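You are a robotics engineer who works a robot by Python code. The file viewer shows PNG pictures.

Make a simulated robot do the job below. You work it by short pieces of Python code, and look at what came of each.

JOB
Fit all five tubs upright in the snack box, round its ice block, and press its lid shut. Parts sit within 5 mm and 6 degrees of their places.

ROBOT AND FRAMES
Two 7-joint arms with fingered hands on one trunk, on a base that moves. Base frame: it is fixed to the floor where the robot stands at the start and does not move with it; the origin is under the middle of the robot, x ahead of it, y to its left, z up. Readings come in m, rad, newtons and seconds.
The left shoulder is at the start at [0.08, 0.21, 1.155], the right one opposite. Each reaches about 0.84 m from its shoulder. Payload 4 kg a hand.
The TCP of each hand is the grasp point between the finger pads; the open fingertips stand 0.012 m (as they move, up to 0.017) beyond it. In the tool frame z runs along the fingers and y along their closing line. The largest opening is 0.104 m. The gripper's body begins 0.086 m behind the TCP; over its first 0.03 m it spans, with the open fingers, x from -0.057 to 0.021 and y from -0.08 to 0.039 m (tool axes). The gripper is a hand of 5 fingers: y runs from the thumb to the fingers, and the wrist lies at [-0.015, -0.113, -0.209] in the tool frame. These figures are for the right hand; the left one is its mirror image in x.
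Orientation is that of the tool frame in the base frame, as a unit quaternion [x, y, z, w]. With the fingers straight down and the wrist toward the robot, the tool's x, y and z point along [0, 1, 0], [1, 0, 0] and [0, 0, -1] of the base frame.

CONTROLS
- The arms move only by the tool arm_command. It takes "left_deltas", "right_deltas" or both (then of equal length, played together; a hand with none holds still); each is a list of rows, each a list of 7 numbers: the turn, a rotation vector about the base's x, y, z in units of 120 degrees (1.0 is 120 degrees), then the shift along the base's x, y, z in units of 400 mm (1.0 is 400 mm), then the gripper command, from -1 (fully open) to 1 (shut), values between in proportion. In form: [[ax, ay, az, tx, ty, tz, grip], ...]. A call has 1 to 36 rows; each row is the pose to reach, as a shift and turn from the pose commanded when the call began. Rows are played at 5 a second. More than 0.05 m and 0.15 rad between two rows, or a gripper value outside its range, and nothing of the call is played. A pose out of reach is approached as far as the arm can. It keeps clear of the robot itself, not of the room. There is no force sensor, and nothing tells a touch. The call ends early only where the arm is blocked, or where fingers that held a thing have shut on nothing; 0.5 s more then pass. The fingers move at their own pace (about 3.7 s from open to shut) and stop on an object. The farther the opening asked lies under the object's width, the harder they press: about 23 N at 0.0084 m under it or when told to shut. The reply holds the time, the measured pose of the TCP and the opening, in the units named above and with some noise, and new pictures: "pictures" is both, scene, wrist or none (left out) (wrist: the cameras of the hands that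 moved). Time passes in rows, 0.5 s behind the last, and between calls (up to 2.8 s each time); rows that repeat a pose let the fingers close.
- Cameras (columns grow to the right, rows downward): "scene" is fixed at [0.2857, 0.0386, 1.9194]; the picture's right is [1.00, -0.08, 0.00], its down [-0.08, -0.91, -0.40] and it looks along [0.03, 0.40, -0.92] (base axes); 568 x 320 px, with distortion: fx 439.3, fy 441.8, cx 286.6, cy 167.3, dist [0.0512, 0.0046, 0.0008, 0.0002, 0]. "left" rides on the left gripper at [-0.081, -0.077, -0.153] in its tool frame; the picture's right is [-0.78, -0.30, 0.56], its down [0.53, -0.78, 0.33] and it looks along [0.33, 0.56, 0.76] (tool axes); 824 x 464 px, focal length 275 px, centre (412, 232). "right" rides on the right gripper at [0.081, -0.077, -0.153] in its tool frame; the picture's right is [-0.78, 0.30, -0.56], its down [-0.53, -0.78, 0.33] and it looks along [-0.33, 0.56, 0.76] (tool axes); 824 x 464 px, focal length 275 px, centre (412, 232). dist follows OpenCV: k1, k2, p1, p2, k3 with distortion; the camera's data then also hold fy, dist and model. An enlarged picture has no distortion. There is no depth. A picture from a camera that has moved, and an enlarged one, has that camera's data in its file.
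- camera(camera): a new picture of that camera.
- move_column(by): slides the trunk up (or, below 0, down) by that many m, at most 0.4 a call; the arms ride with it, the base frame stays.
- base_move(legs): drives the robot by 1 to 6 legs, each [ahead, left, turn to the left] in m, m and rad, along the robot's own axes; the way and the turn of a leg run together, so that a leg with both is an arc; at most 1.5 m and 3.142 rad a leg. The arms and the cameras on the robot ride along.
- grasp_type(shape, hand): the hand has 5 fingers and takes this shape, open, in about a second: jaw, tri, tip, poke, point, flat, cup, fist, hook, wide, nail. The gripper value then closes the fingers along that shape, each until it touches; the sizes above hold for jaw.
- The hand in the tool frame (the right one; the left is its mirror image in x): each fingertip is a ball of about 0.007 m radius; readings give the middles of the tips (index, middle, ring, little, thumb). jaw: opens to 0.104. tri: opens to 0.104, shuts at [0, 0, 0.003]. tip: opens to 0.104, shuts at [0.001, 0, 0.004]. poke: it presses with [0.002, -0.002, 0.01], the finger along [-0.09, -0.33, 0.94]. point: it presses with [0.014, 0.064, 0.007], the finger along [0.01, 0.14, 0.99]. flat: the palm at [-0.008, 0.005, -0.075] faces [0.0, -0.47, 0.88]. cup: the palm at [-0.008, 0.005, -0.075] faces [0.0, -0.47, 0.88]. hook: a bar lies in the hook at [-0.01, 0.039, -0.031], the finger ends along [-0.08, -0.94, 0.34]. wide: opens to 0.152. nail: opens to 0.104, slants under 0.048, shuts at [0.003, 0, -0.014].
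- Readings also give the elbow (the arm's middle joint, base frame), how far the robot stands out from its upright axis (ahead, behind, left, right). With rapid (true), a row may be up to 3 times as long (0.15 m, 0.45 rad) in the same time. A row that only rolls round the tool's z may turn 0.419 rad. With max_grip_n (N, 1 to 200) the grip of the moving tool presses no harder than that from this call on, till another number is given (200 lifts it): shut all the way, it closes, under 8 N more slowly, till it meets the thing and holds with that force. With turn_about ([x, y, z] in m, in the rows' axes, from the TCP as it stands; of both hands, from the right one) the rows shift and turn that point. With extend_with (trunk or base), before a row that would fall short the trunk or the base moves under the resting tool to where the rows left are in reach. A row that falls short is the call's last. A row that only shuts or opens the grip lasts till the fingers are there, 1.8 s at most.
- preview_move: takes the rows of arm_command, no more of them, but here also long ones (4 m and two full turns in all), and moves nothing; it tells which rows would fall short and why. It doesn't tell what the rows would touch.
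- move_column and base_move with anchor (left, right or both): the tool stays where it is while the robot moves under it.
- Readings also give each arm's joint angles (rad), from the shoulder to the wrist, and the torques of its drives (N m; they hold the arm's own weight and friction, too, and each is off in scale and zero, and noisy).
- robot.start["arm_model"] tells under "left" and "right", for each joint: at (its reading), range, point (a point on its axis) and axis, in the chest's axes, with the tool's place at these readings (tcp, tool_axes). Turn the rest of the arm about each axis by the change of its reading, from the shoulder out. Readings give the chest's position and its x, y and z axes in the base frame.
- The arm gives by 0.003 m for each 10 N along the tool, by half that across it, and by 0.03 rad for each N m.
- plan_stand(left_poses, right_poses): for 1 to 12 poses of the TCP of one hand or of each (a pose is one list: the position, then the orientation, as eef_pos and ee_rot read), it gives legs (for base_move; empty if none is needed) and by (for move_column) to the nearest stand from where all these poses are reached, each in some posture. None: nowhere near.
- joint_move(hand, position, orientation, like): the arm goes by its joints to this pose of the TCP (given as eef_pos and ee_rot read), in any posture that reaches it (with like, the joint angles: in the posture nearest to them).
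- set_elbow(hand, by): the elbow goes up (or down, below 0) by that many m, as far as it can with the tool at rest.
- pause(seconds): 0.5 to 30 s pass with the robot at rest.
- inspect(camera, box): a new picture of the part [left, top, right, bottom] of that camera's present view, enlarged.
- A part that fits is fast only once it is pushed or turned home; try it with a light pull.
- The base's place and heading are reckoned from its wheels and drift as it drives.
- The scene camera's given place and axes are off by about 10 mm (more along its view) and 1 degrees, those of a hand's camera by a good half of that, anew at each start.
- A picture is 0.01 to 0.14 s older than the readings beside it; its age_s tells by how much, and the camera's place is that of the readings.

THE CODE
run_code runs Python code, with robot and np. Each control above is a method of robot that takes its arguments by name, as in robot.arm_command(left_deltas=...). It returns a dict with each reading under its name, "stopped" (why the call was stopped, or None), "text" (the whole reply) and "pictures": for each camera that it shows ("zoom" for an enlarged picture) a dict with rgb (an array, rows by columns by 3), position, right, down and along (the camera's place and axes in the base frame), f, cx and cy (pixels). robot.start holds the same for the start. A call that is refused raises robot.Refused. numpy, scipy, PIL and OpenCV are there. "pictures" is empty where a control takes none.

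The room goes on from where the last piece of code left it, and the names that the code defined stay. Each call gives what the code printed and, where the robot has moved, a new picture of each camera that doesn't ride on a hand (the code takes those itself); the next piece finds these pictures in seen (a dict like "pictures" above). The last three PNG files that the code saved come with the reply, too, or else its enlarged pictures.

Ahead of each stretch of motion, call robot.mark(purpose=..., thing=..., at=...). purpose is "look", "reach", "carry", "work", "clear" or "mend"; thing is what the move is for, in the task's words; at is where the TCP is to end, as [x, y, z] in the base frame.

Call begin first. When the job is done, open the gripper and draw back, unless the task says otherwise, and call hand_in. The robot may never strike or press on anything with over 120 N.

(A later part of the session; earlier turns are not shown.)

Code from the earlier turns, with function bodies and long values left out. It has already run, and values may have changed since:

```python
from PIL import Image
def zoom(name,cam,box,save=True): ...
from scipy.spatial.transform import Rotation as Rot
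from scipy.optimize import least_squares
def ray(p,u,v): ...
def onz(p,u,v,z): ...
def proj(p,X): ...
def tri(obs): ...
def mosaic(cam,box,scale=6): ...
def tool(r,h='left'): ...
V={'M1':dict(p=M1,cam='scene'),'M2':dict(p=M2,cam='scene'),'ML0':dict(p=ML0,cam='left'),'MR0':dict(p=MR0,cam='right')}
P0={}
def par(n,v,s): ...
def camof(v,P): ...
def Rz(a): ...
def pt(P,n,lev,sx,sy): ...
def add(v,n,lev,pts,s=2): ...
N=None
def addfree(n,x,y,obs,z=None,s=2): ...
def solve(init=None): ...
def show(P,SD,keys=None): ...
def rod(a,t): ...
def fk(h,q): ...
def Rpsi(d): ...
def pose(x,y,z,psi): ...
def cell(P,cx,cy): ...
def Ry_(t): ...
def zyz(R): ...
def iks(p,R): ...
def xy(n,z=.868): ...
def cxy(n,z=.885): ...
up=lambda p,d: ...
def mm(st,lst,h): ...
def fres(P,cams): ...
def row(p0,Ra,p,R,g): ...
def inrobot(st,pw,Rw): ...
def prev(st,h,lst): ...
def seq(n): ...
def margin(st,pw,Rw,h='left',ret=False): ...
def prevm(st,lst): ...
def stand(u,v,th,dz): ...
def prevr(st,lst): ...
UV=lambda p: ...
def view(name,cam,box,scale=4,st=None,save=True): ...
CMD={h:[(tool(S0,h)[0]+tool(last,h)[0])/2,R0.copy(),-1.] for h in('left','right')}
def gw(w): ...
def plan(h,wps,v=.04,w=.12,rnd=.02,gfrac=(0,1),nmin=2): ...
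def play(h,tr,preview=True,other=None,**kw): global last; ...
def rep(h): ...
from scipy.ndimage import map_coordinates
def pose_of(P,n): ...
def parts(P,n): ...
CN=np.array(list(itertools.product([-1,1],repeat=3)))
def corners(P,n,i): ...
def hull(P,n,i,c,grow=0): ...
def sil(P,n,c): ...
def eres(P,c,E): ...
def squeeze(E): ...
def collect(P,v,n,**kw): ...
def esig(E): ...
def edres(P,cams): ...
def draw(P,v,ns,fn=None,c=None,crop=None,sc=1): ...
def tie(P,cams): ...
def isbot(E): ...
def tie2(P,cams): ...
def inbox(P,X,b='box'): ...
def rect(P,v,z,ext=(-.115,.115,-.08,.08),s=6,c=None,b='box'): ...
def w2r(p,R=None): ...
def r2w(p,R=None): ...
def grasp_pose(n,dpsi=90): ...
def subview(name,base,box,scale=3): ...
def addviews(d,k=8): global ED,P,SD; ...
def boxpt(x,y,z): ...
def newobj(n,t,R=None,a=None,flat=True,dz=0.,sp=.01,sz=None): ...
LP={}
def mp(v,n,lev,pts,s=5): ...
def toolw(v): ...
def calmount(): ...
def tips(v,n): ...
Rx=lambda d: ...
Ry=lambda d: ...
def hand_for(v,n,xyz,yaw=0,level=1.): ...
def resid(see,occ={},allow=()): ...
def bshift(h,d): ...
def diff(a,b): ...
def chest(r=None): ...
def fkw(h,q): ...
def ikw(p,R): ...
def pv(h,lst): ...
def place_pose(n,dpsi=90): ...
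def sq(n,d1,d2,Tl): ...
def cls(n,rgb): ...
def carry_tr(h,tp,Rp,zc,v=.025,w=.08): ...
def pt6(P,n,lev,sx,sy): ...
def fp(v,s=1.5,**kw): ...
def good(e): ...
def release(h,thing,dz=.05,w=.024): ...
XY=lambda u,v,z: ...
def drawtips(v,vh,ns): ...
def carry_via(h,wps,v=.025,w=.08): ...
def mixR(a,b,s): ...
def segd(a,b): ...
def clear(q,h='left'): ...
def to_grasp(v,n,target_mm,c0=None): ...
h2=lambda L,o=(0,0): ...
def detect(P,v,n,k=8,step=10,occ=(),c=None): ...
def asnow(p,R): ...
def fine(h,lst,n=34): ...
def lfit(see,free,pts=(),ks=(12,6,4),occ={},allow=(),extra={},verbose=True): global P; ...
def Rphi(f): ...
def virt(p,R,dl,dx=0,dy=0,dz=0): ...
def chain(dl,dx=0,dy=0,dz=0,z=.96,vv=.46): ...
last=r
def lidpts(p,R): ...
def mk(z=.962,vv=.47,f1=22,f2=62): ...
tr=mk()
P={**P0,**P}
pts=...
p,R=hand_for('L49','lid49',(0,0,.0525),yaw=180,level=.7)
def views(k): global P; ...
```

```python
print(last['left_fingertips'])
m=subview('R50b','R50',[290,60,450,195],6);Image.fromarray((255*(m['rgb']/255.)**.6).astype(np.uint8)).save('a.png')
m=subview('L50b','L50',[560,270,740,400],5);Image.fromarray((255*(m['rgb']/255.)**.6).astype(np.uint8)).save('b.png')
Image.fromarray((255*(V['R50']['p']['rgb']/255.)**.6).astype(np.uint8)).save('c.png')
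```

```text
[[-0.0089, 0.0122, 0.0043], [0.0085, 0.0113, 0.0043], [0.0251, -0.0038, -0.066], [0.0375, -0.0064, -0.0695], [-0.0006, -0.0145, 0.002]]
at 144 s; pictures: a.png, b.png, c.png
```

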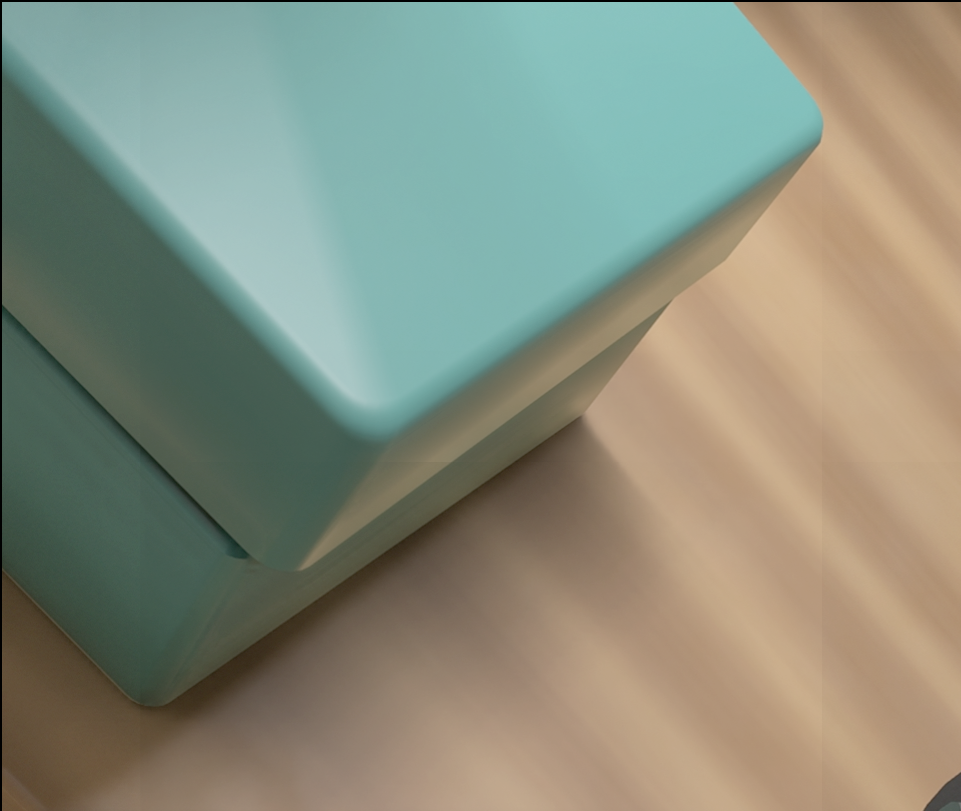

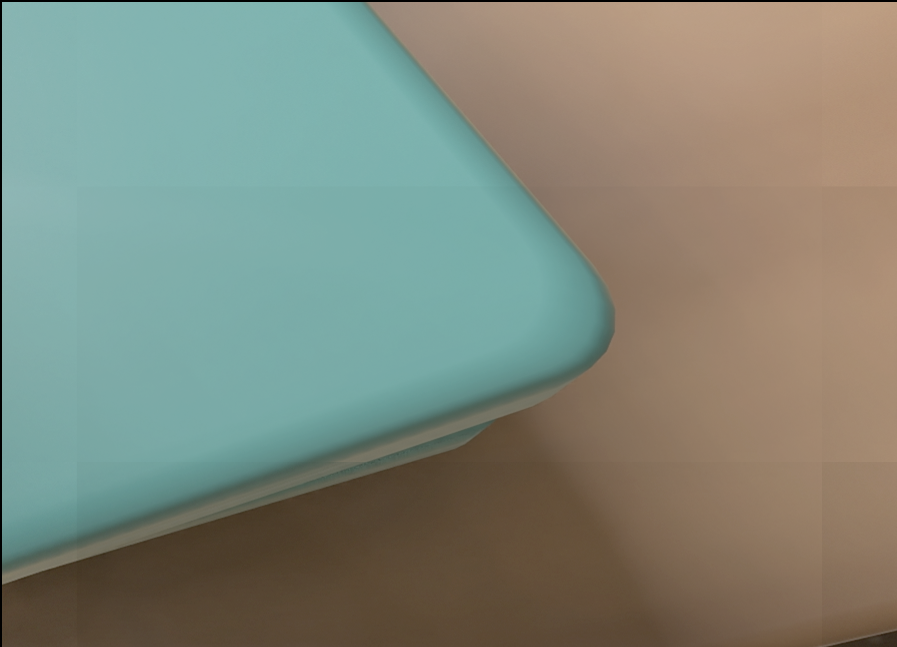

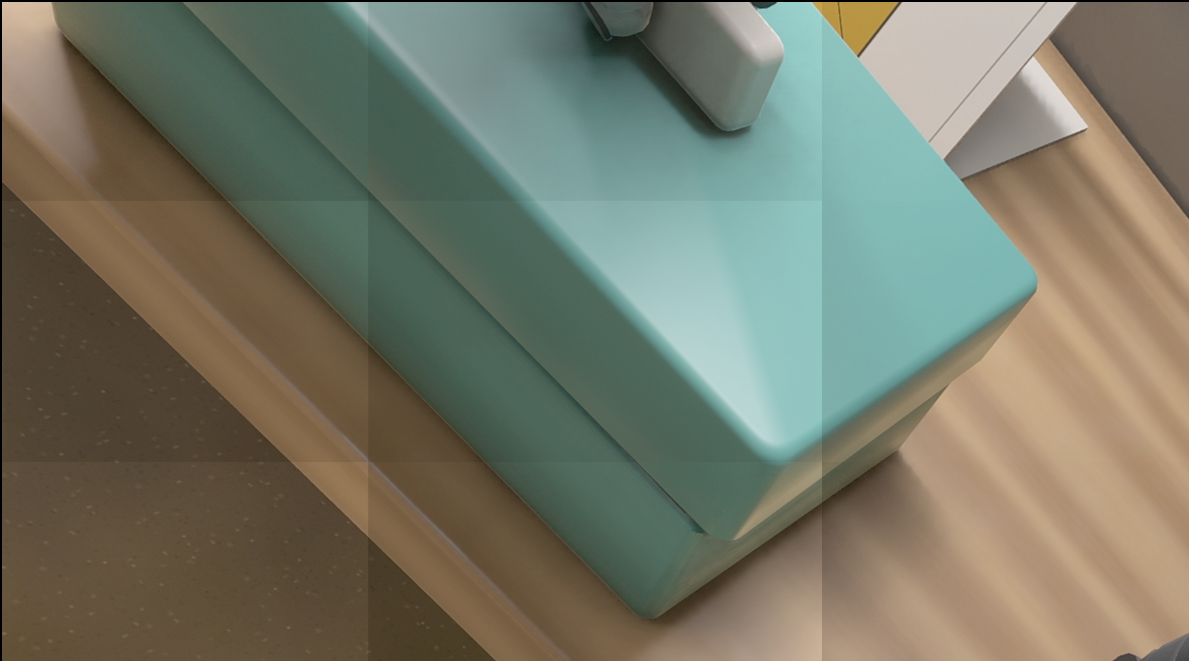

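```python
def botline(P,n,side):
    L,W=P['lid_L'],P['lid_W'];t,R=pose_of(P,n)
    ab={'near':[[-L/2+.008,W/2,0],[L/2-.008,W/2,0]],'right':[[-L/2,W/2-.008,0],[-L/2,-W/2+.008,0]]}[side]
    return t+np.array(ab)@R.T
def trace(v,a,b,k=4,step=8,thr=.15):
    im=np.sqrt(V[v]['p']['rgb'].astype(np.float32));a=np.array(a,float);b=np.array(b,float);Ln=np.linalg.norm(b-a);e=(b-a)/Ln;nv=np.array([-e[1],e[0]]);S=[];D=[]
    for s in np.arange(0,Ln,step):
        q=a+e*s;ts=np.arange(-k-1,k+1.01,.25);g=q+ts[:,None,None]*nv+np.arange(-6,6.1,1)[None,:,None]*e
        pr=np.stack([map_coordinates(im[...,ch],[g[...,1],g[...,0]],order=1).mean(1) for ch in range(3)],1)
        gr=np.linalg.norm(pr[8:]-pr[:-8],axis=1);j=gr.argmax()
        if 0<j<len(gr)-1 and gr[j]>thr: S.append(s);D.append(ts[j+4])
    S,D=np.array(S),np.array(D);so=least_squares(lambda x:x[0]+(x[1]-x[0])*S/Ln-D,[np.median(D)]*2,loss='cauchy',f_scale=.4)
    print('  trace',v,len(S),'/',int(Ln/step)+1,'shift',so.x.round(1),'mad',np.median(np.abs(so.fun)).round(2))
    return np.array([a+nv*so.x[0],b+nv*so.x[1]])
def ldist(ab,q):
    e=ab[1]-ab[0];e=e/np.linalg.norm(e);return (q-ab[0])@np.array([-e[1],e[0]])
def silline(P,n,c,key):
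    X,r=corners(P,n,0);key=np.array(key);ax=np.where(key==0)[0][0];ka=key.copy();kb=key.copy();ka[ax]=-1;kb[ax]=1
    A,B=[X[(CN==k).all(1)][0] for k in(ka,kb)];o=c['position'];nn=np.cross(A-o,B-o);nn/=np.linalg.norm(nn)
    if nn@(X.mean(0)-o)>0: nn=-nn
    return np.array([A+nn*r,B+nn*r])
def line3(P,n,c,key): return botline(P,n,key) if isinstance(key,str) else silline(P,n,c,key)
def lfit2(n,see,lines,pts=(),extra={},free2=()):
    global P
    pri={f'{n}_{k}':LP[f'{n}_{k}'] for k in('x','y','a','dz','rx','ry')};pri.update(extra)
    vs=set(see)|{l[0] for l in lines}|{p[0] for p in pts}
    for v in vs:
        o=V[v].get('own')
        if o:
            for i in range(3): pri[f'{o}_t{i}']=(0,.002);pri[f'{o}_r{i}']=(0,.003)
    names=list(pri);x0,sg=np.array([pri[k] for k in names]).T
    for k in(10,5):
        E=[e for v in see for e in collect(P,v,n,k=k,occ=[]) if good(e) and not isbot(e)]
        def res(x):
            Q={**P,**dict(zip(names,x))};cams={v:camof(V[v],Q) for v in vs}
            return np.concatenate([(x-x0)/sg]+[eres(Q,cams[e[0]],e)/.7 for e in E]+[ldist(proj(cams[v],line3(Q,m,cams[v],key)),q)/s for v,m,key,q,s in lines]+[(proj(cams[v],pt6(Q,m,lev,*c))[0]-q)/s for v,m,lev,c,q,s in pts])
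        so=least_squares(res,[P[k] for k in names],x_scale=np.minimum(sg,.01),loss='soft_l1',f_scale=1.5);P.update(zip(names,so.x))
    sd=dict(zip(names,np.sqrt(np.diag(np.linalg.inv(so.jac.T@so.jac)))))
    print(len(E),'edges; res',so.fun[len(names):].round(1).tolist())
    print(n,'in box mm',(inbox(P,pose_of(P,n)[0])*1000).round(2),'±',np.round([sd[f'{n}_{k}']*1000 for k in('x','y','dz')],2),'yaw rel, rx, ry',np.degrees([P[n+'_a']-P['box_a'],P[n+'_rx'],P[n+'_ry']]).round(2),'±',np.degrees([sd[f'{n}_{k}'] for k in('a','rx','ry')]).round(2))
    for o in {V[v].get('own') for v in vs}-{None}: print(' cam',o,np.round([P[f'{o}_t{i}']*1000 for i in range(3)],1),np.degrees([P[f'{o}_r{i}'] for i in range(3)]).round(2))
    if extra: show({k:P[k] for k in extra},sd)
n='lid50'
lines=[('R50',n,'near',trace('R50',(200,18),(690,518)),1),('R50b',n,'right',trace('R50b',(330,555),(715,268),k=5),1.5),('R50b',n,(-1,-1,0),trace('R50b',(735,250),(812,154)),1.5),
('R50','box',(0,-1,-1),trace('R50',(90,65),(625,603)),1.2),('R50b','box',(1,0,-1),trace('R50b',(185,692),(570,424),k=6),1.5),('R50b','box',(1,1,0),trace('R50b',(592,403),(665,311)),1.5),
('L50b',n,'near',trace('L50b',(10,581),(525,410),k=5),1.5),('L50b','box',(0,-1,-1),trace('L50b',(250,507),(450,449)),1.5)]
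pts=fp('L50',pe=(172,215),pf=(243,173),s=2)
lfit2(n,['L50','R50','M50'],lines,pts)
drawtips('L50','L50',['lid50','box']);draw(P,'R50b',['lid50','box']);draw(P,'M50',['lid50','box']);tips('L50','lid50')
```

```text
trace R50 88 / 88 shift [ 1.3 -1.6] mad 0.07
  trace R50b 61 / 61 shift [-3.4 -0.5] mad 0.07
  trace R50b 16 / 16 shift [-1.6 -1.3] mad 0.06
  trace R50 95 / 95 shift [-2.2  1.4] mad 0.07
  trace R50b 59 / 59 shift [-1.  -1.6] mad 0.05
  trace R50b 15 / 15 shift [-0.6 -1.7] mad 0.06
  trace L50b 64 / 68 shift [ 0.4 -1.7] mad 0.17
  trace L50b 27 / 27 shift [1.8 0.6] mad 0.06
6 edges; res [-0.2, 0.3, 0.6, -0.3, 0.3, -0.2, -0.1, 1.1, -0.8, -1.8, 1.0, -0.3, 0.6, 0.1, 0.3, 0.9, -0.5, -0.8, -0.0, 0.3, 0.6, 0.9, -0.6, -1.1, 0.2, 0.3, 0.3, 0.2, -0.6, -0.6, 0.3, -0.6]
lid50 in box mm [ 0.96  0.98 51.92] ± [0.14 0.21 0.48] yaw rel, rx, ry [181.82   0.35  -0.25] ± [0.09 0.29 0.17]
 cam R50 [ 0.1 -1.7  0.4] [ 0.03 -0.12 -0.09]
 cam L50 [-0.8 -2.   0.4] [0.1  0.06 0.05]
TCP in lid50 [-0.8 -0.3 46.7] tips [[-9.5, -12.9, 43.3], [7.9, -11.6, 43.0], [25.1, 8.2, 112.0], [37.5, 11.3, 115.1], [-1.8, 14.1, 43.8]]
at 144 s; pictures: L50_o.png, R50b_o.png, M50_o.png
```

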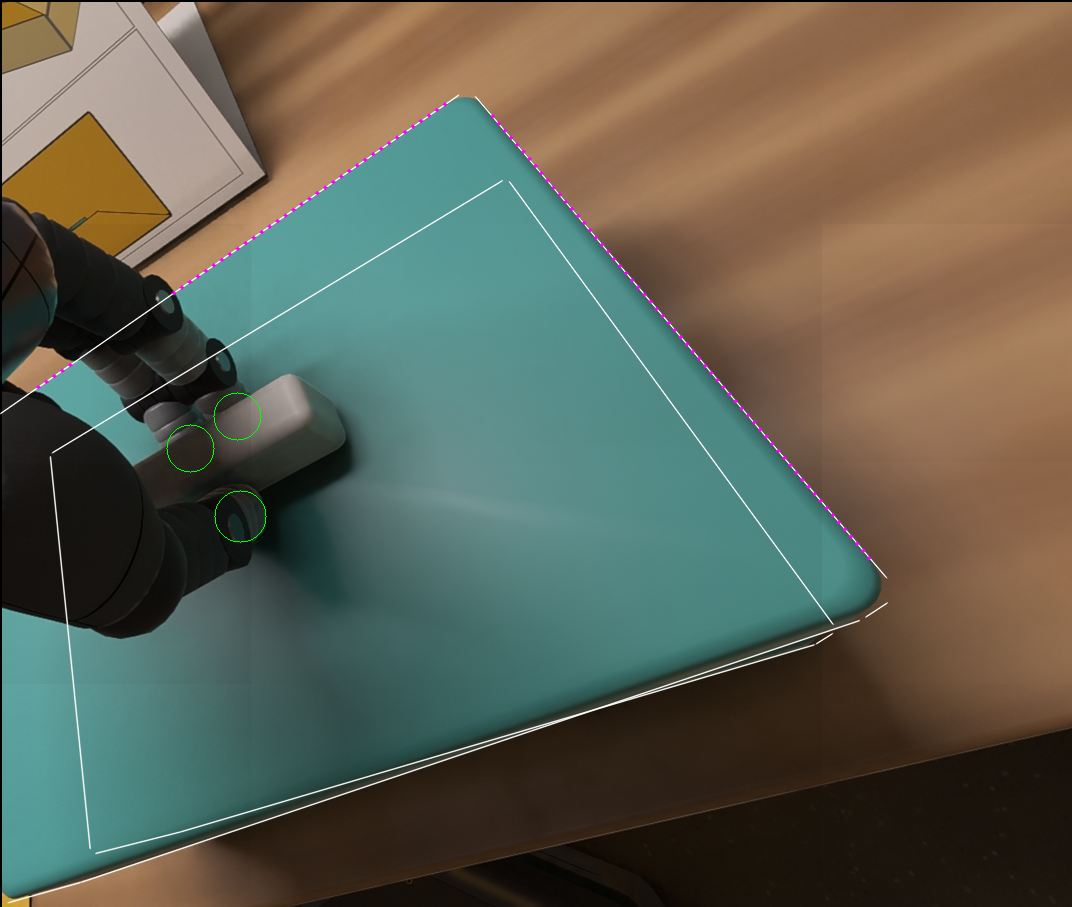

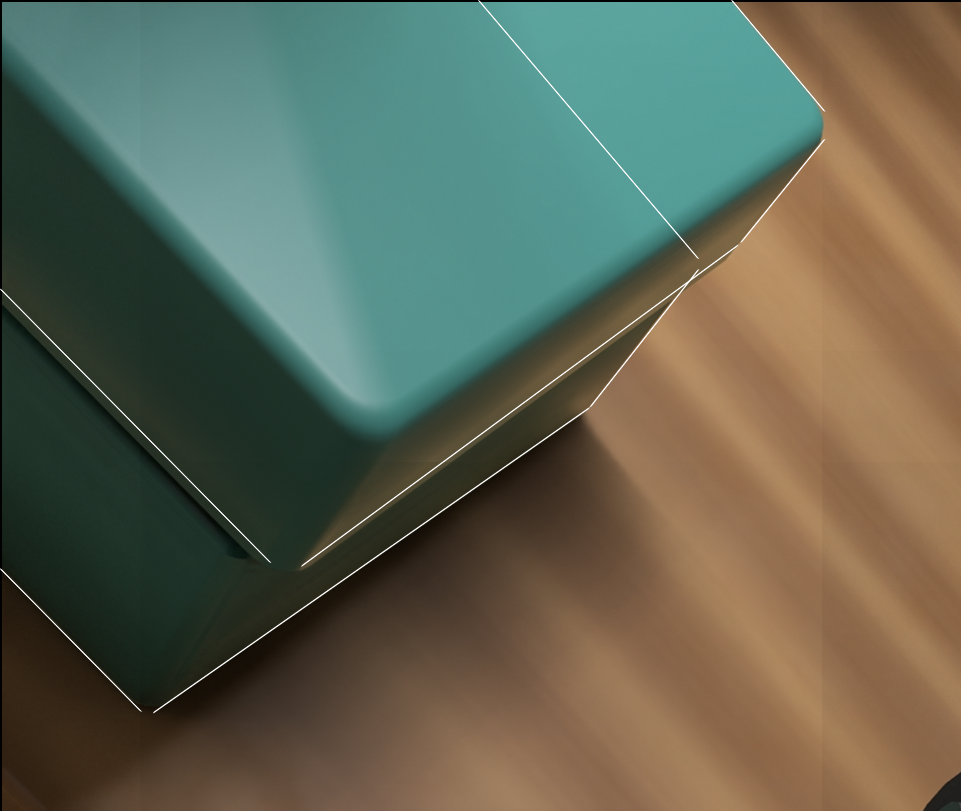

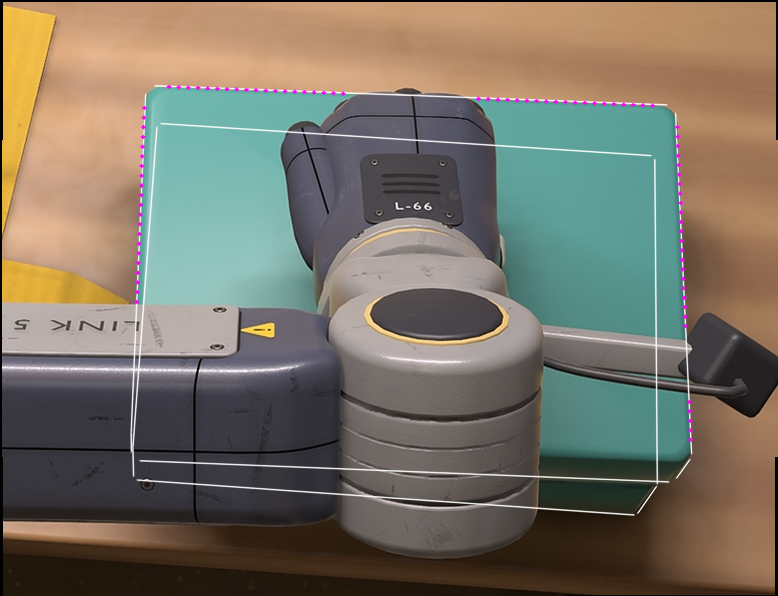

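```python
p,R=hand_for('L50','lid50',(0,0,.0503),yaw=180,level=.8)
print((p-CMD['left'][0])*1000,np.degrees(Rot.from_matrix(R@CMD['left'][1].T).as_rotvec()))
tr=plan('left',[(p,R,1)],v=.001,w=.007);print(len(tr))
r=play('left',tr);print(last['left_fingertips'])
def auto(v,m,key,f0=0.,f1=1.,k=6,s=1.5):
    c=camof(V[v],P);a,b=proj(c,line3(P,m,c,key));h,w=c['rgb'].shape[:2];q=a+(b-a)*np.linspace(f0,f1,200)[:,None]
    q=q[(q[:,0]>14)&(q[:,0]<w-14)&(q[:,1]>14)&(q[:,1]<h-14)]
    return (v,m,key,trace(v,q[0],q[-1],k=k),s)
BOXL=lines[3:6]
def measure(k,prev,z):
    global P
    views(k);subview(f'R{k}b',f'R{k}',[290,60,450,195],6);subview(f'L{k}b',f'L{k}',[560,270,740,400],5);n=f'lid{k}'
    newobj(n,boxpt(0,0,z),a=P['box_a']+np.pi,flat=False);LP[n+'_rx']=(0,.01);LP[n+'_ry']=(0,.02)
    for a in 'tr':
        for i in range(3):
            for c in 'RL': P[f'{c}{k}_{a}{i}']=P[f'{c}{prev}_{a}{i}']
    g=lambda v:(255*(V[v]['p']['rgb']/255.)**.6).astype(np.uint8)
    Image.fromarray(g(f'R{k}b')).save('a.png');Image.fromarray(g(f'L{k}')).save('b.png');Image.fromarray(g(f'R{k}')).save('c.png')
measure(51,50,.0503)
def boxlines(k): return [(v.replace('50',str(k)),m,key,trace(v.replace('50',str(k)),*q),s) for v,m,key,q,s in BOXL]
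lfit2('lid51',['L51','R51','M51'],boxlines(51))
```

```text
[-1.2771 -0.9852 -1.6111] [ 0.2429 -0.2443 -1.8226]
7
left t 145.6 cmd [0.4246 0.3757 0.9194] err mm [1.8 0.7 0.9] deg [-0.11  0.04 -0.18] w 0.012 
  q [-0.686, 0.599, -0.347, 1.054, -0.515, -1.588, 1.532] tq [0.11, 13.71, -0.06, 6.35, -1.12, 0.11, -0.14] elb [0.0909, 0.2985, 1.0899] chest [0.0493, 0.0686, 1.3457]
[[-0.0089, 0.0122, 0.0043], [0.0085, 0.0113, 0.0043], [0.0251, -0.0038, -0.066], [0.0375, -0.0064, -0.0695], [-0.0006, -0.0145, 0.002]]
  trace R51 95 / 95 shift [ 0. -0.] mad 0.0
  trace R51b 59 / 59 shift [-0.   0.1] mad 0.03
  trace R51b 15 / 15 shift [-0.   0.1] mad 0.02
6 edges; res [-0.2, 0.1, 0.3, -0.2, 0.2, -0.3, -0.4, 1.0, -0.1, 0.1, 0.4, 0.1, -0.4, -0.1, 0.6, 0.7, -0.6, -0.9]
lid51 in box mm [ 0.42 -0.58 51.73] ± [0.25 0.48 1.02] yaw rel, rx, ry [179.96  -0.24   0.07] ± [0.13 0.52 0.21]
 cam R51 [ 0.5 -1.9  1.3] [-0.   -0.08 -0.05]
 cam L51 [ 0.4 -0.4 -0.2] [-0.03  0.03  0.07]
at 146 s; pictures: scene, a.png, b.png, c.png
```

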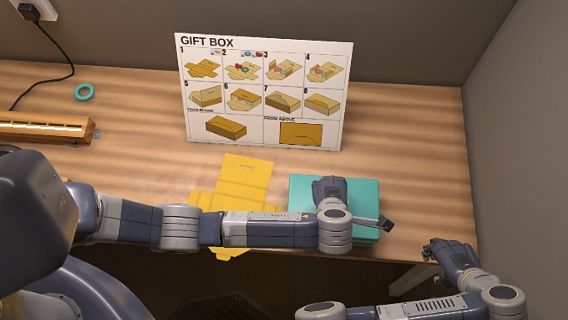

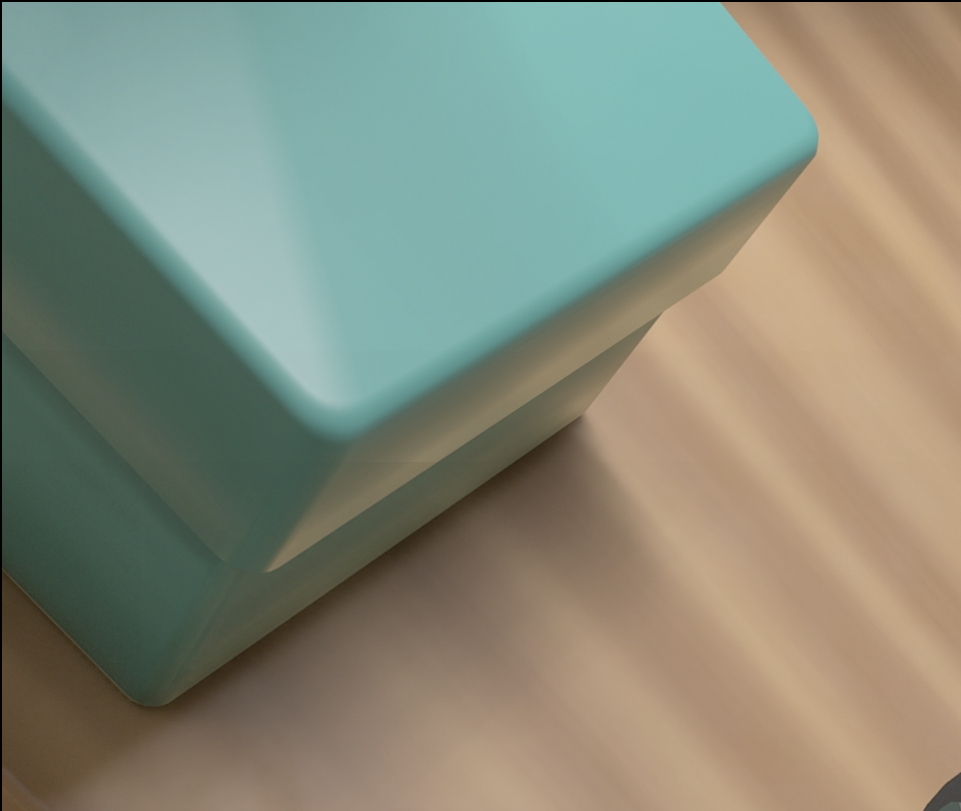

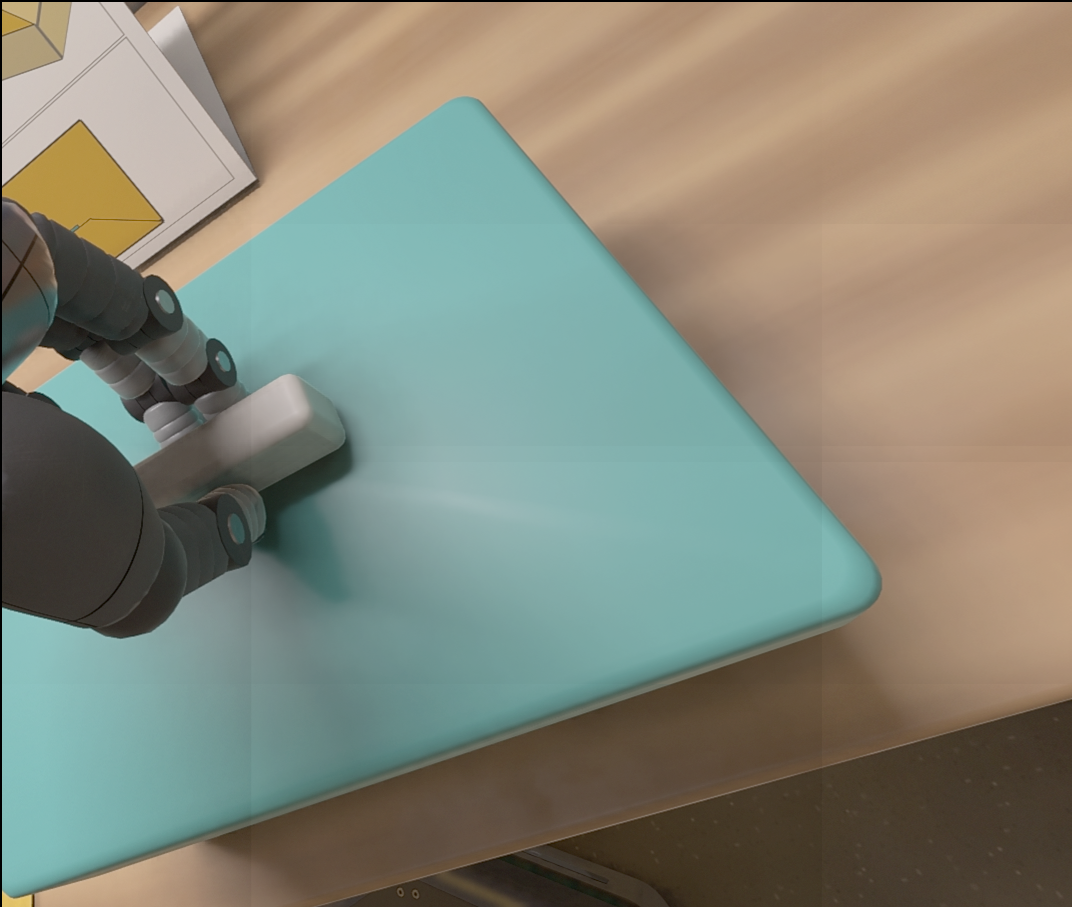

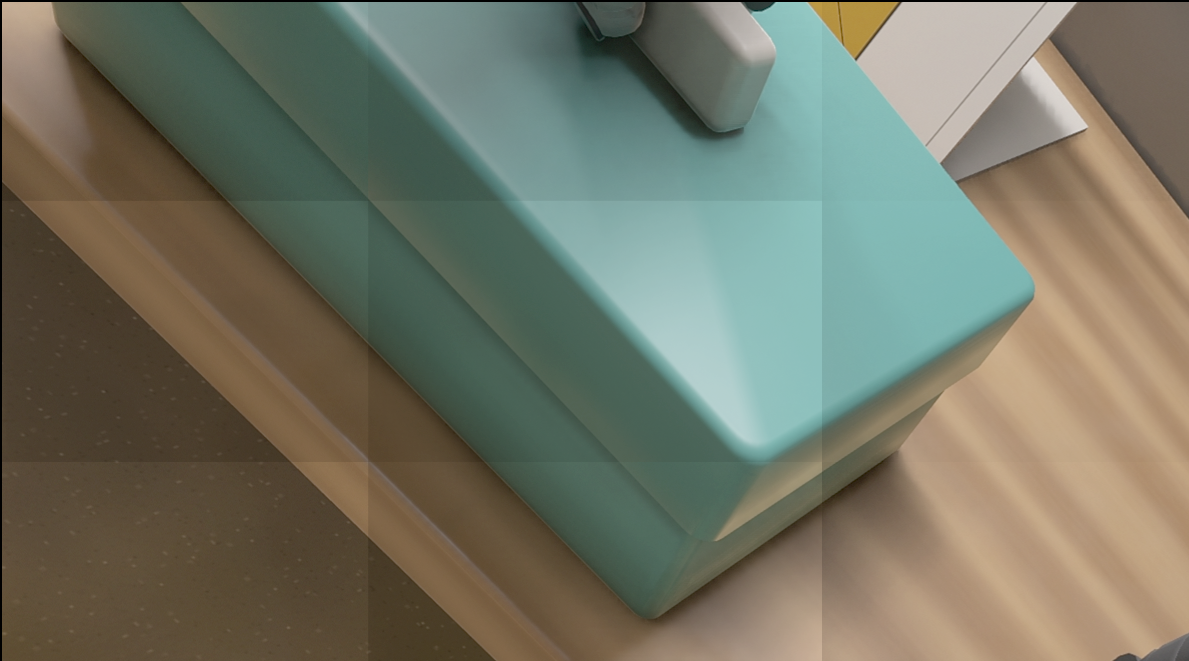

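```python
def lidlines(k,kk=6):
    n=f'lid{k}';return [auto(f'R{k}',n,'near',0,.97,k=kk,s=1),auto(f'R{k}b',n,'right',.03,.98,k=kk+3),auto(f'R{k}b',n,(-1,-1,0),.05,.9,k=kk+3)]
LN=lines[6]
ll=boxlines(51)+lidlines(51)+[('L51b','lid51','near',trace('L51b',*LN[3]),1.5)]
lfit2('lid51',['L51','R51','M51'],ll,fp('L51',pe=(163,221),pf=(235,177),s=2));tips('L51','lid51')
draw(P,'R51b',['lid51','box']);draw(P,'M51',['lid51','box']);draw(P,'M44',['box'],sc=2)
resid({'M44':['box']},occ={'box':['redB','purB','oraB','greB','yelB']})
```

```text
trace R51 95 / 95 shift [ 0. -0.] mad 0.0
  trace R51b 59 / 59 shift [-0.   0.1] mad 0.03
  trace R51b 15 / 15 shift [-0.   0.1] mad 0.02
  trace R51 89 / 89 shift [2.9 3.1] mad 0.03
  trace R51b 62 / 63 shift [2.4 1.9] mad 0.07
  trace R51b 14 / 14 shift [-0.5 -0.7] mad 0.07
  trace L51b 68 / 68 shift [-0.3 -0.1] mad 0.07
6 edges; res [-0.2, 0.2, 0.6, -0.3, 0.3, -0.2, -0.1, 1.0, -0.5, -0.6, 0.7, -0.4, -0.0, 0.5, 0.2, 0.8, -0.6, -1.0, 0.3, 0.6, 0.9, 0.9, -0.6, -1.0, 0.2, -0.1, 0.1, -0.6, -0.2, -0.3]
lid51 in box mm [ 0.44 -0.37 51.64] ± [0.15 0.37 0.64] yaw rel, rx, ry [179.99   0.06   0.04] ± [0.1  0.26 0.17]
 cam R51 [-0.2 -2.3  0.9] [ 0.04 -0.14 -0.13]
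 cam L51 [ 0.  -1.9  1.1] [-0.    0.04  0.11]
TCP in lid51 [-0.8 -0.3 46.7] tips [[-9.5, -13.0, 43.3], [7.9, -11.7, 43.0], [24.9, 8.0, 112.1], [37.3, 11.1, 115.3], [-1.7, 14.0, 43.9]]
M44 box [(0, [-1, 0, 1], [-1.0, 0.5]), (0, [0, 1, 1], [0.9, 0.4]), (0, [1, 0, 1], [0.7, -0.3])]
at 146 s; pictures: R51b_o.png, M51_o.png, M44_o.png
```

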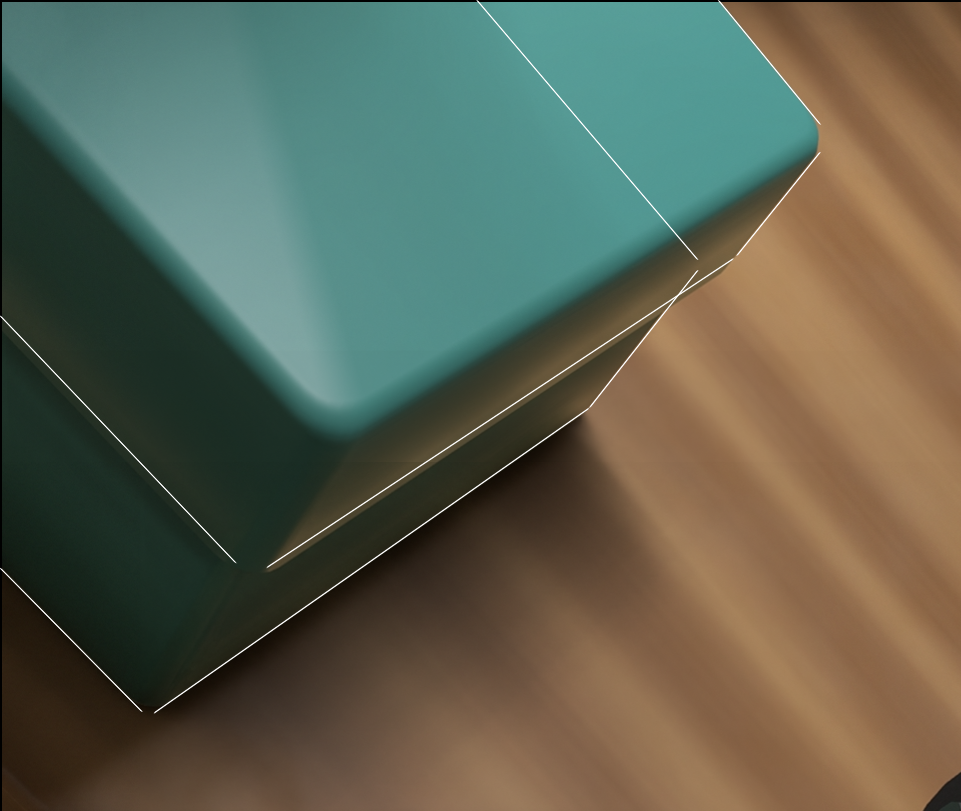

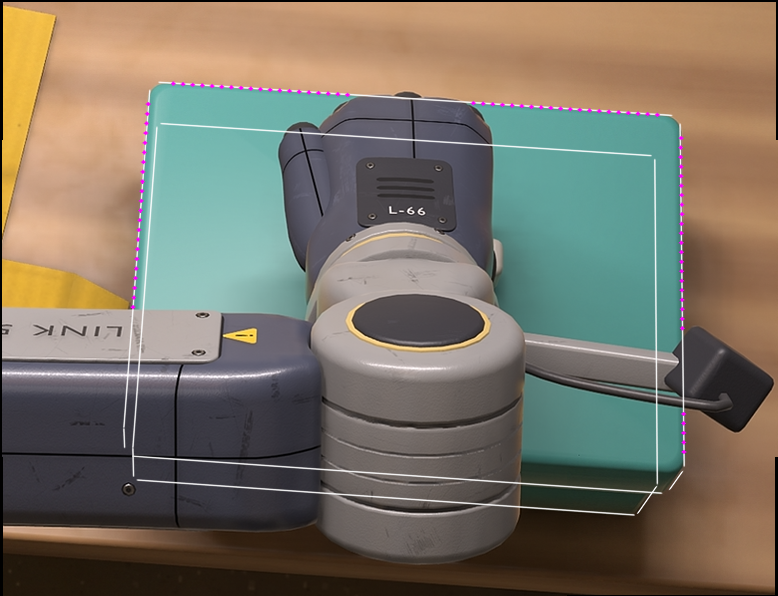

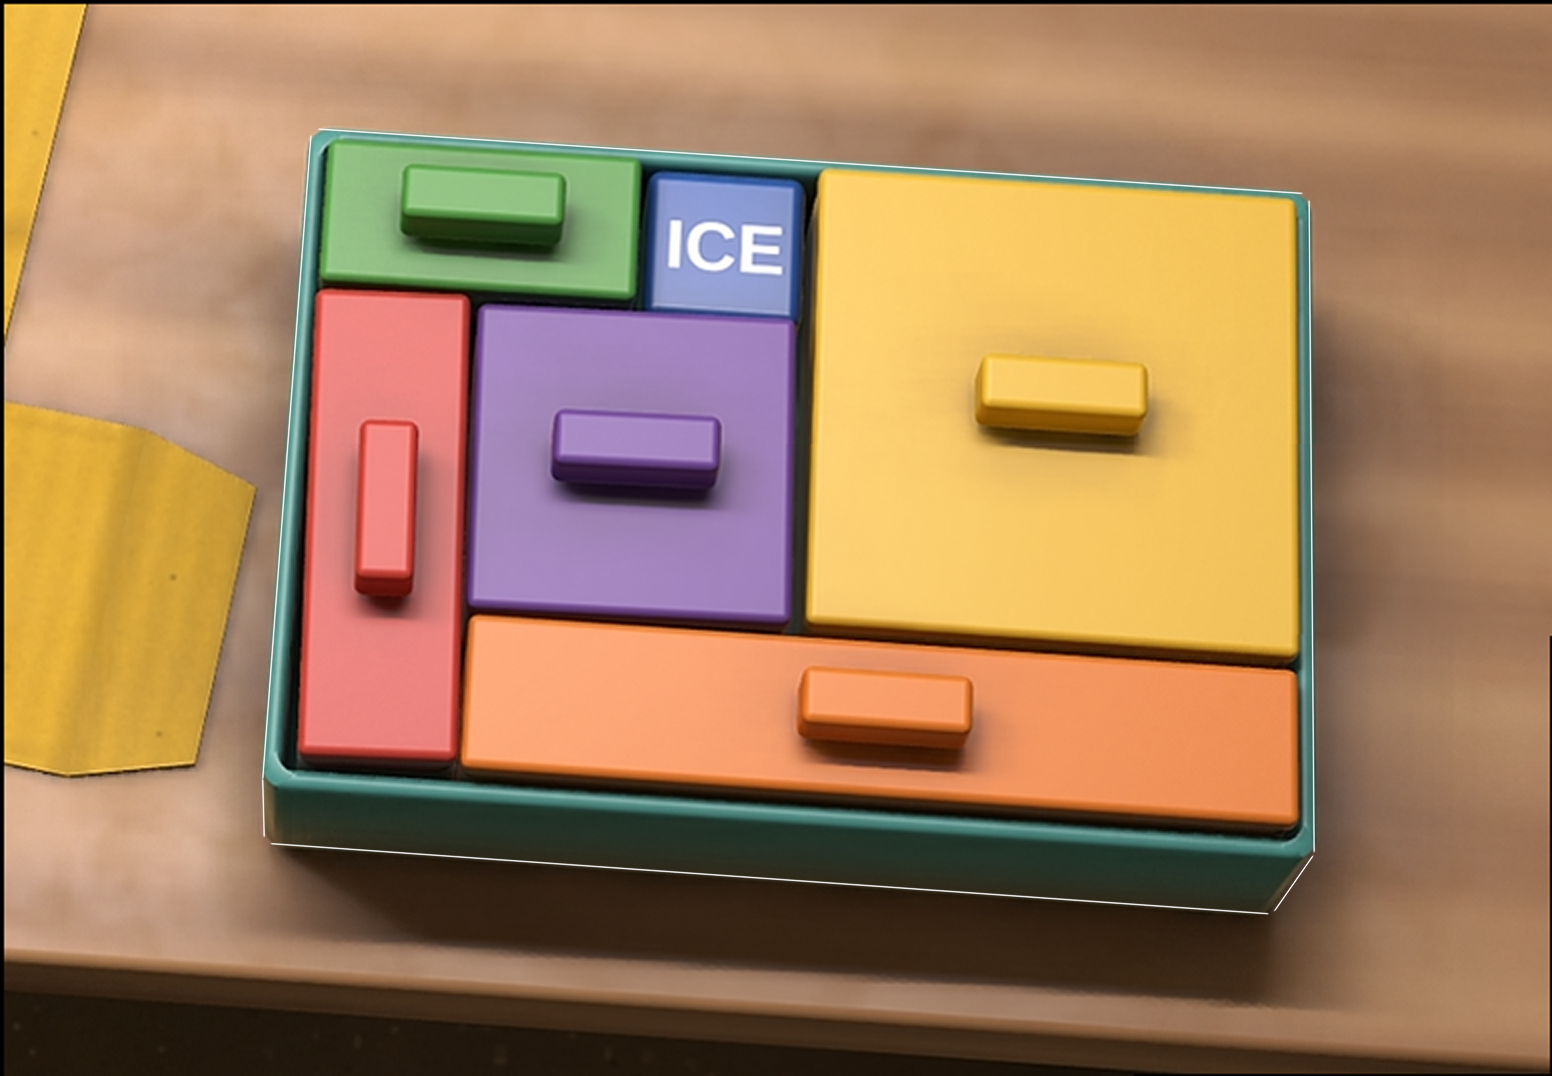

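```python
p=bshift('left',[-.4,.3,-6.5]);R=CMD['left'][1]
r=play('left',plan('left',[(p,R,1)],v=.002));print(last['left_fingertips'])
measure(52,51,.0455)
bl=boxlines(52);lfit2('lid52',['L52','R52','M52'],bl)
```

```text
left t 146.9 cmd [0.4243 0.376  0.9129] err mm [1.5 0.8 1.4] deg [-0.11  0.04 -0.18] w 0.0118 
  q [-0.686, 0.595, -0.347, 1.037, -0.515, -1.573, 1.545] tq [0.51, 14.0, 0.42, 6.12, -1.07, 0.27, -0.08] elb [0.0912, 0.2975, 1.0891] chest [0.0493, 0.0686, 1.3457]
[[-0.0089, 0.0122, 0.0043], [0.009, 0.012, 0.0025], [0.0251, -0.0038, -0.066], [0.0375, -0.0064, -0.0695], [-0.001, -0.0141, 0.003]]
  trace R52 95 / 95 shift [-0. -0.] mad 0.03
  trace R52b 59 / 59 shift [0.  0.1] mad 0.06
  trace R52b 14 / 15 shift [-0.1  0.2] mad 0.08
6 edges; res [0.0, 0.0, 0.1, -0.1, 0.2, -0.2, -0.8, 0.8, -0.2, 0.2, 0.4, -0.4, -0.4, -0.1, 0.6, 0.7, -0.7, -0.8]
lid52 in box mm [ 0.15 -0.43 45.19] ± [0.26 0.49 1.05] yaw rel, rx, ry [180.09  -0.28   0.26] ± [0.13 0.55 0.26]
 cam R52 [ 0.5 -1.8  1. ] [-0.01 -0.06 -0.05]
 cam L52 [-0.2 -0.2 -0.2] [-0.02  0.    0.05]
at 147 s; pictures: scene, a.png, b.png, c.png
```

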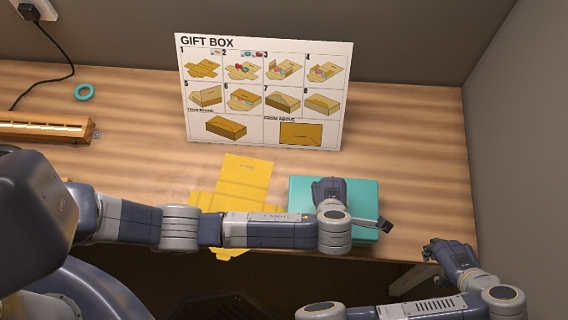

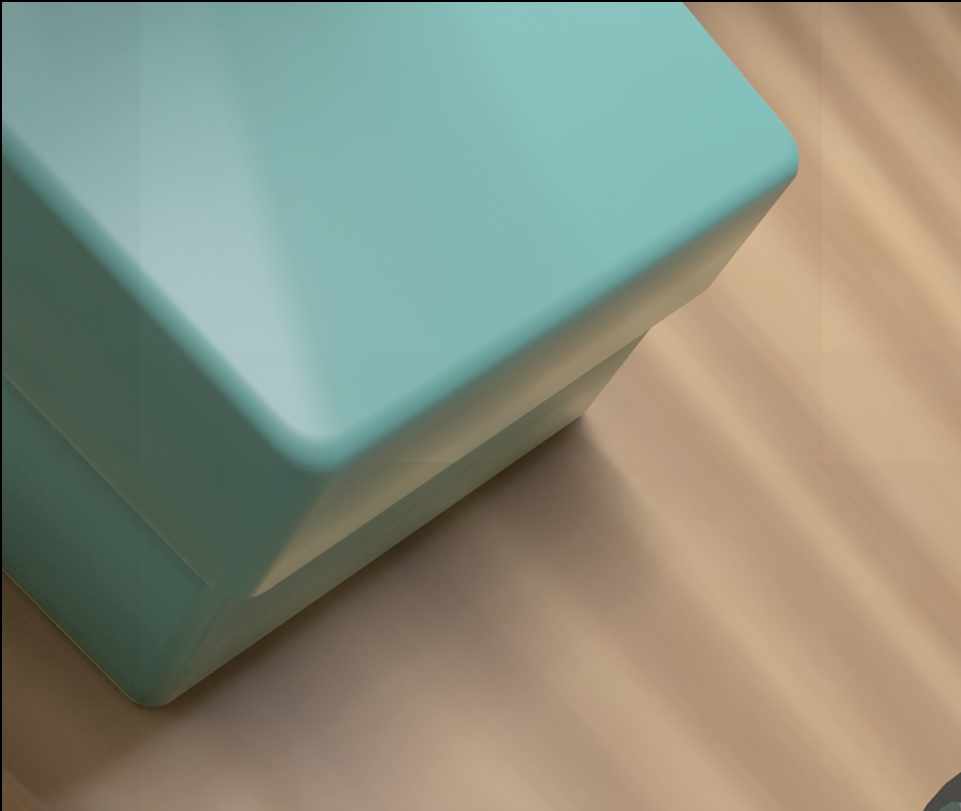

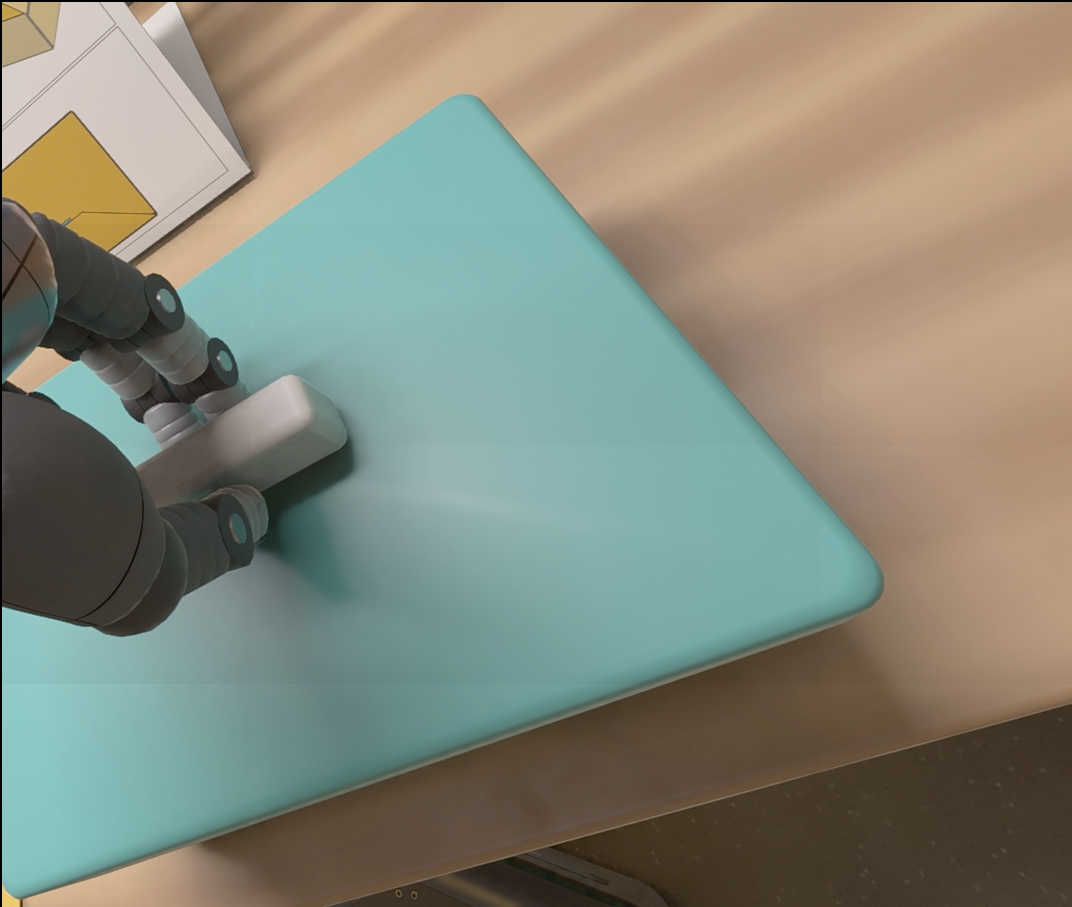

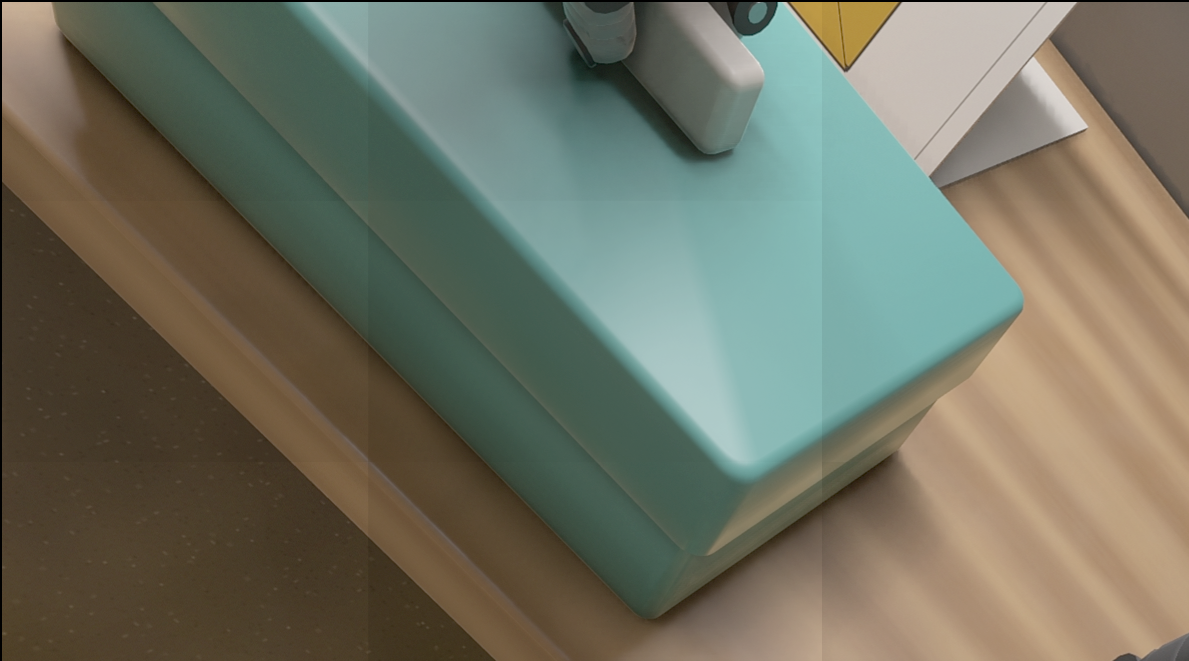

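```python
def force(r,refs):
    q=np.array(r['left_joint angles']);p,R,ps,ax=fk('left',q);A=chest(r)[1]
    J=np.array([np.cross(ax[i],p-ps[i]) for i in range(7)])@A.T
    d=np.array(r['left_joint torques'])-np.mean([x['left_joint torques'] for x in refs],0);w=1/np.array([.3,.3,.2,.2,.06,.06,.05])
    return -np.linalg.lstsq(J*w[:,None],d*w,rcond=None)[0].round(1)
refs=[V[f'L{k}']['rd'] for k in(49,50,51)]
print(force(last,refs))
lfit2('lid52',['L52','R52','M52'],bl+lidlines(52),fp('L52',pe=(156,214),pf=(229,169),s=2));tips('L52','lid52')
p=bshift('left',[0,0,-8]);R=CMD['left'][1]
robot.mark(purpose='work',thing='lid',at=p.tolist())
r=play('left',plan('left',[(p,R,1)],v=.002));print(last['left_fingertips'],force(last,refs))
measure(53,52,.0395)
bl=boxlines(53);lfit2('lid53',['L53','R53','M53'],bl)
```

```text
[-0.6 -0.5  0.9]
  trace R52 91 / 91 shift [0.2 0.6] mad 0.05
  trace R52b 63 / 63 shift [5.2 2.3] mad 0.07
  trace R52b 14 / 14 shift [-0.1 -0.3] mad 0.06
6 edges; res [-0.0, 0.2, 0.3, -0.2, 0.1, 0.0, -0.2, 1.0, -0.3, -0.4, 0.5, -0.8, -0.1, 0.3, 0.0, 0.6, -0.8, -1.0, 0.1, 0.5, 1.1, 1.1, -0.4, -0.9, -0.2, -0.5, -0.5, -0.2]
lid52 in box mm [ 0.21 -0.2  44.95] ± [0.16 0.4  0.7 ] yaw rel, rx, ry [180.17  -0.46   0.16] ± [0.1  0.29 0.19]
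 cam R52 [-0.2 -2.1  1. ] [ 0.01 -0.14 -0.12]
 cam L52 [-0.1 -0.6  0.1] [0.04 0.04 0.09]
TCP in lid52 [-0.8 -1.7 45.6] tips [[-9.4, -14.3, 42.0], [8.5, -13.7, 43.6], [24.7, 6.0, 111.1], [37.1, 9.0, 114.4], [-2.1, 12.2, 41.9]]
left t 148.4 cmd [0.4243 0.376  0.9049] err mm [0.4 0.4 7.5] deg [-0.38 -0.4  -0.08] w 0.0119 
  q [-0.686, 0.592, -0.346, 1.033, -0.515, -1.56, 1.55] tq [-0.36, 9.5, 0.4, 2.59, 0.38, 0.31, -0.17] elb [0.0878, 0.3001, 1.0875] chest [0.0473, 0.069, 1.3462]
[[-0.0089, 0.0122, 0.0043], [0.0082, 0.0123, 0.0045], [0.0251, -0.0038, -0.066], [0.0375, -0.0064, -0.0695], [-0.001, -0.0141, 0.003]] [-1.6  0.2 11.7]
  trace R53 95 / 95 shift [-0.9 -0.4] mad 0.06
  trace R53b 43 / 59 shift [4.  3.3] mad 0.06
  trace R53b 12 / 15 shift [3.2 3.7] mad 0.06
6 edges; res [-0.0, 0.1, 0.2, -0.1, 0.2, -0.2, -0.5, 0.9, 0.1, -0.1, 0.2, 0.0, -0.3, -0.1, 0.5, 0.8, -0.6, -0.8]
lid53 in box mm [-0.39 -0.62 43.31] ± [0.26 0.49 1.05] yaw rel, rx, ry [180.16  -0.24   0.08] ± [0.13 0.53 0.26]
 cam L53 [-0.5 -1.  -1.1] [-0.05  0.02  0.05]
 cam R53 [-0.2 -1.5  0.8] [-0.01 -0.02 -0.04]
at 148 s; pictures: scene, a.png, b.png, c.png
```

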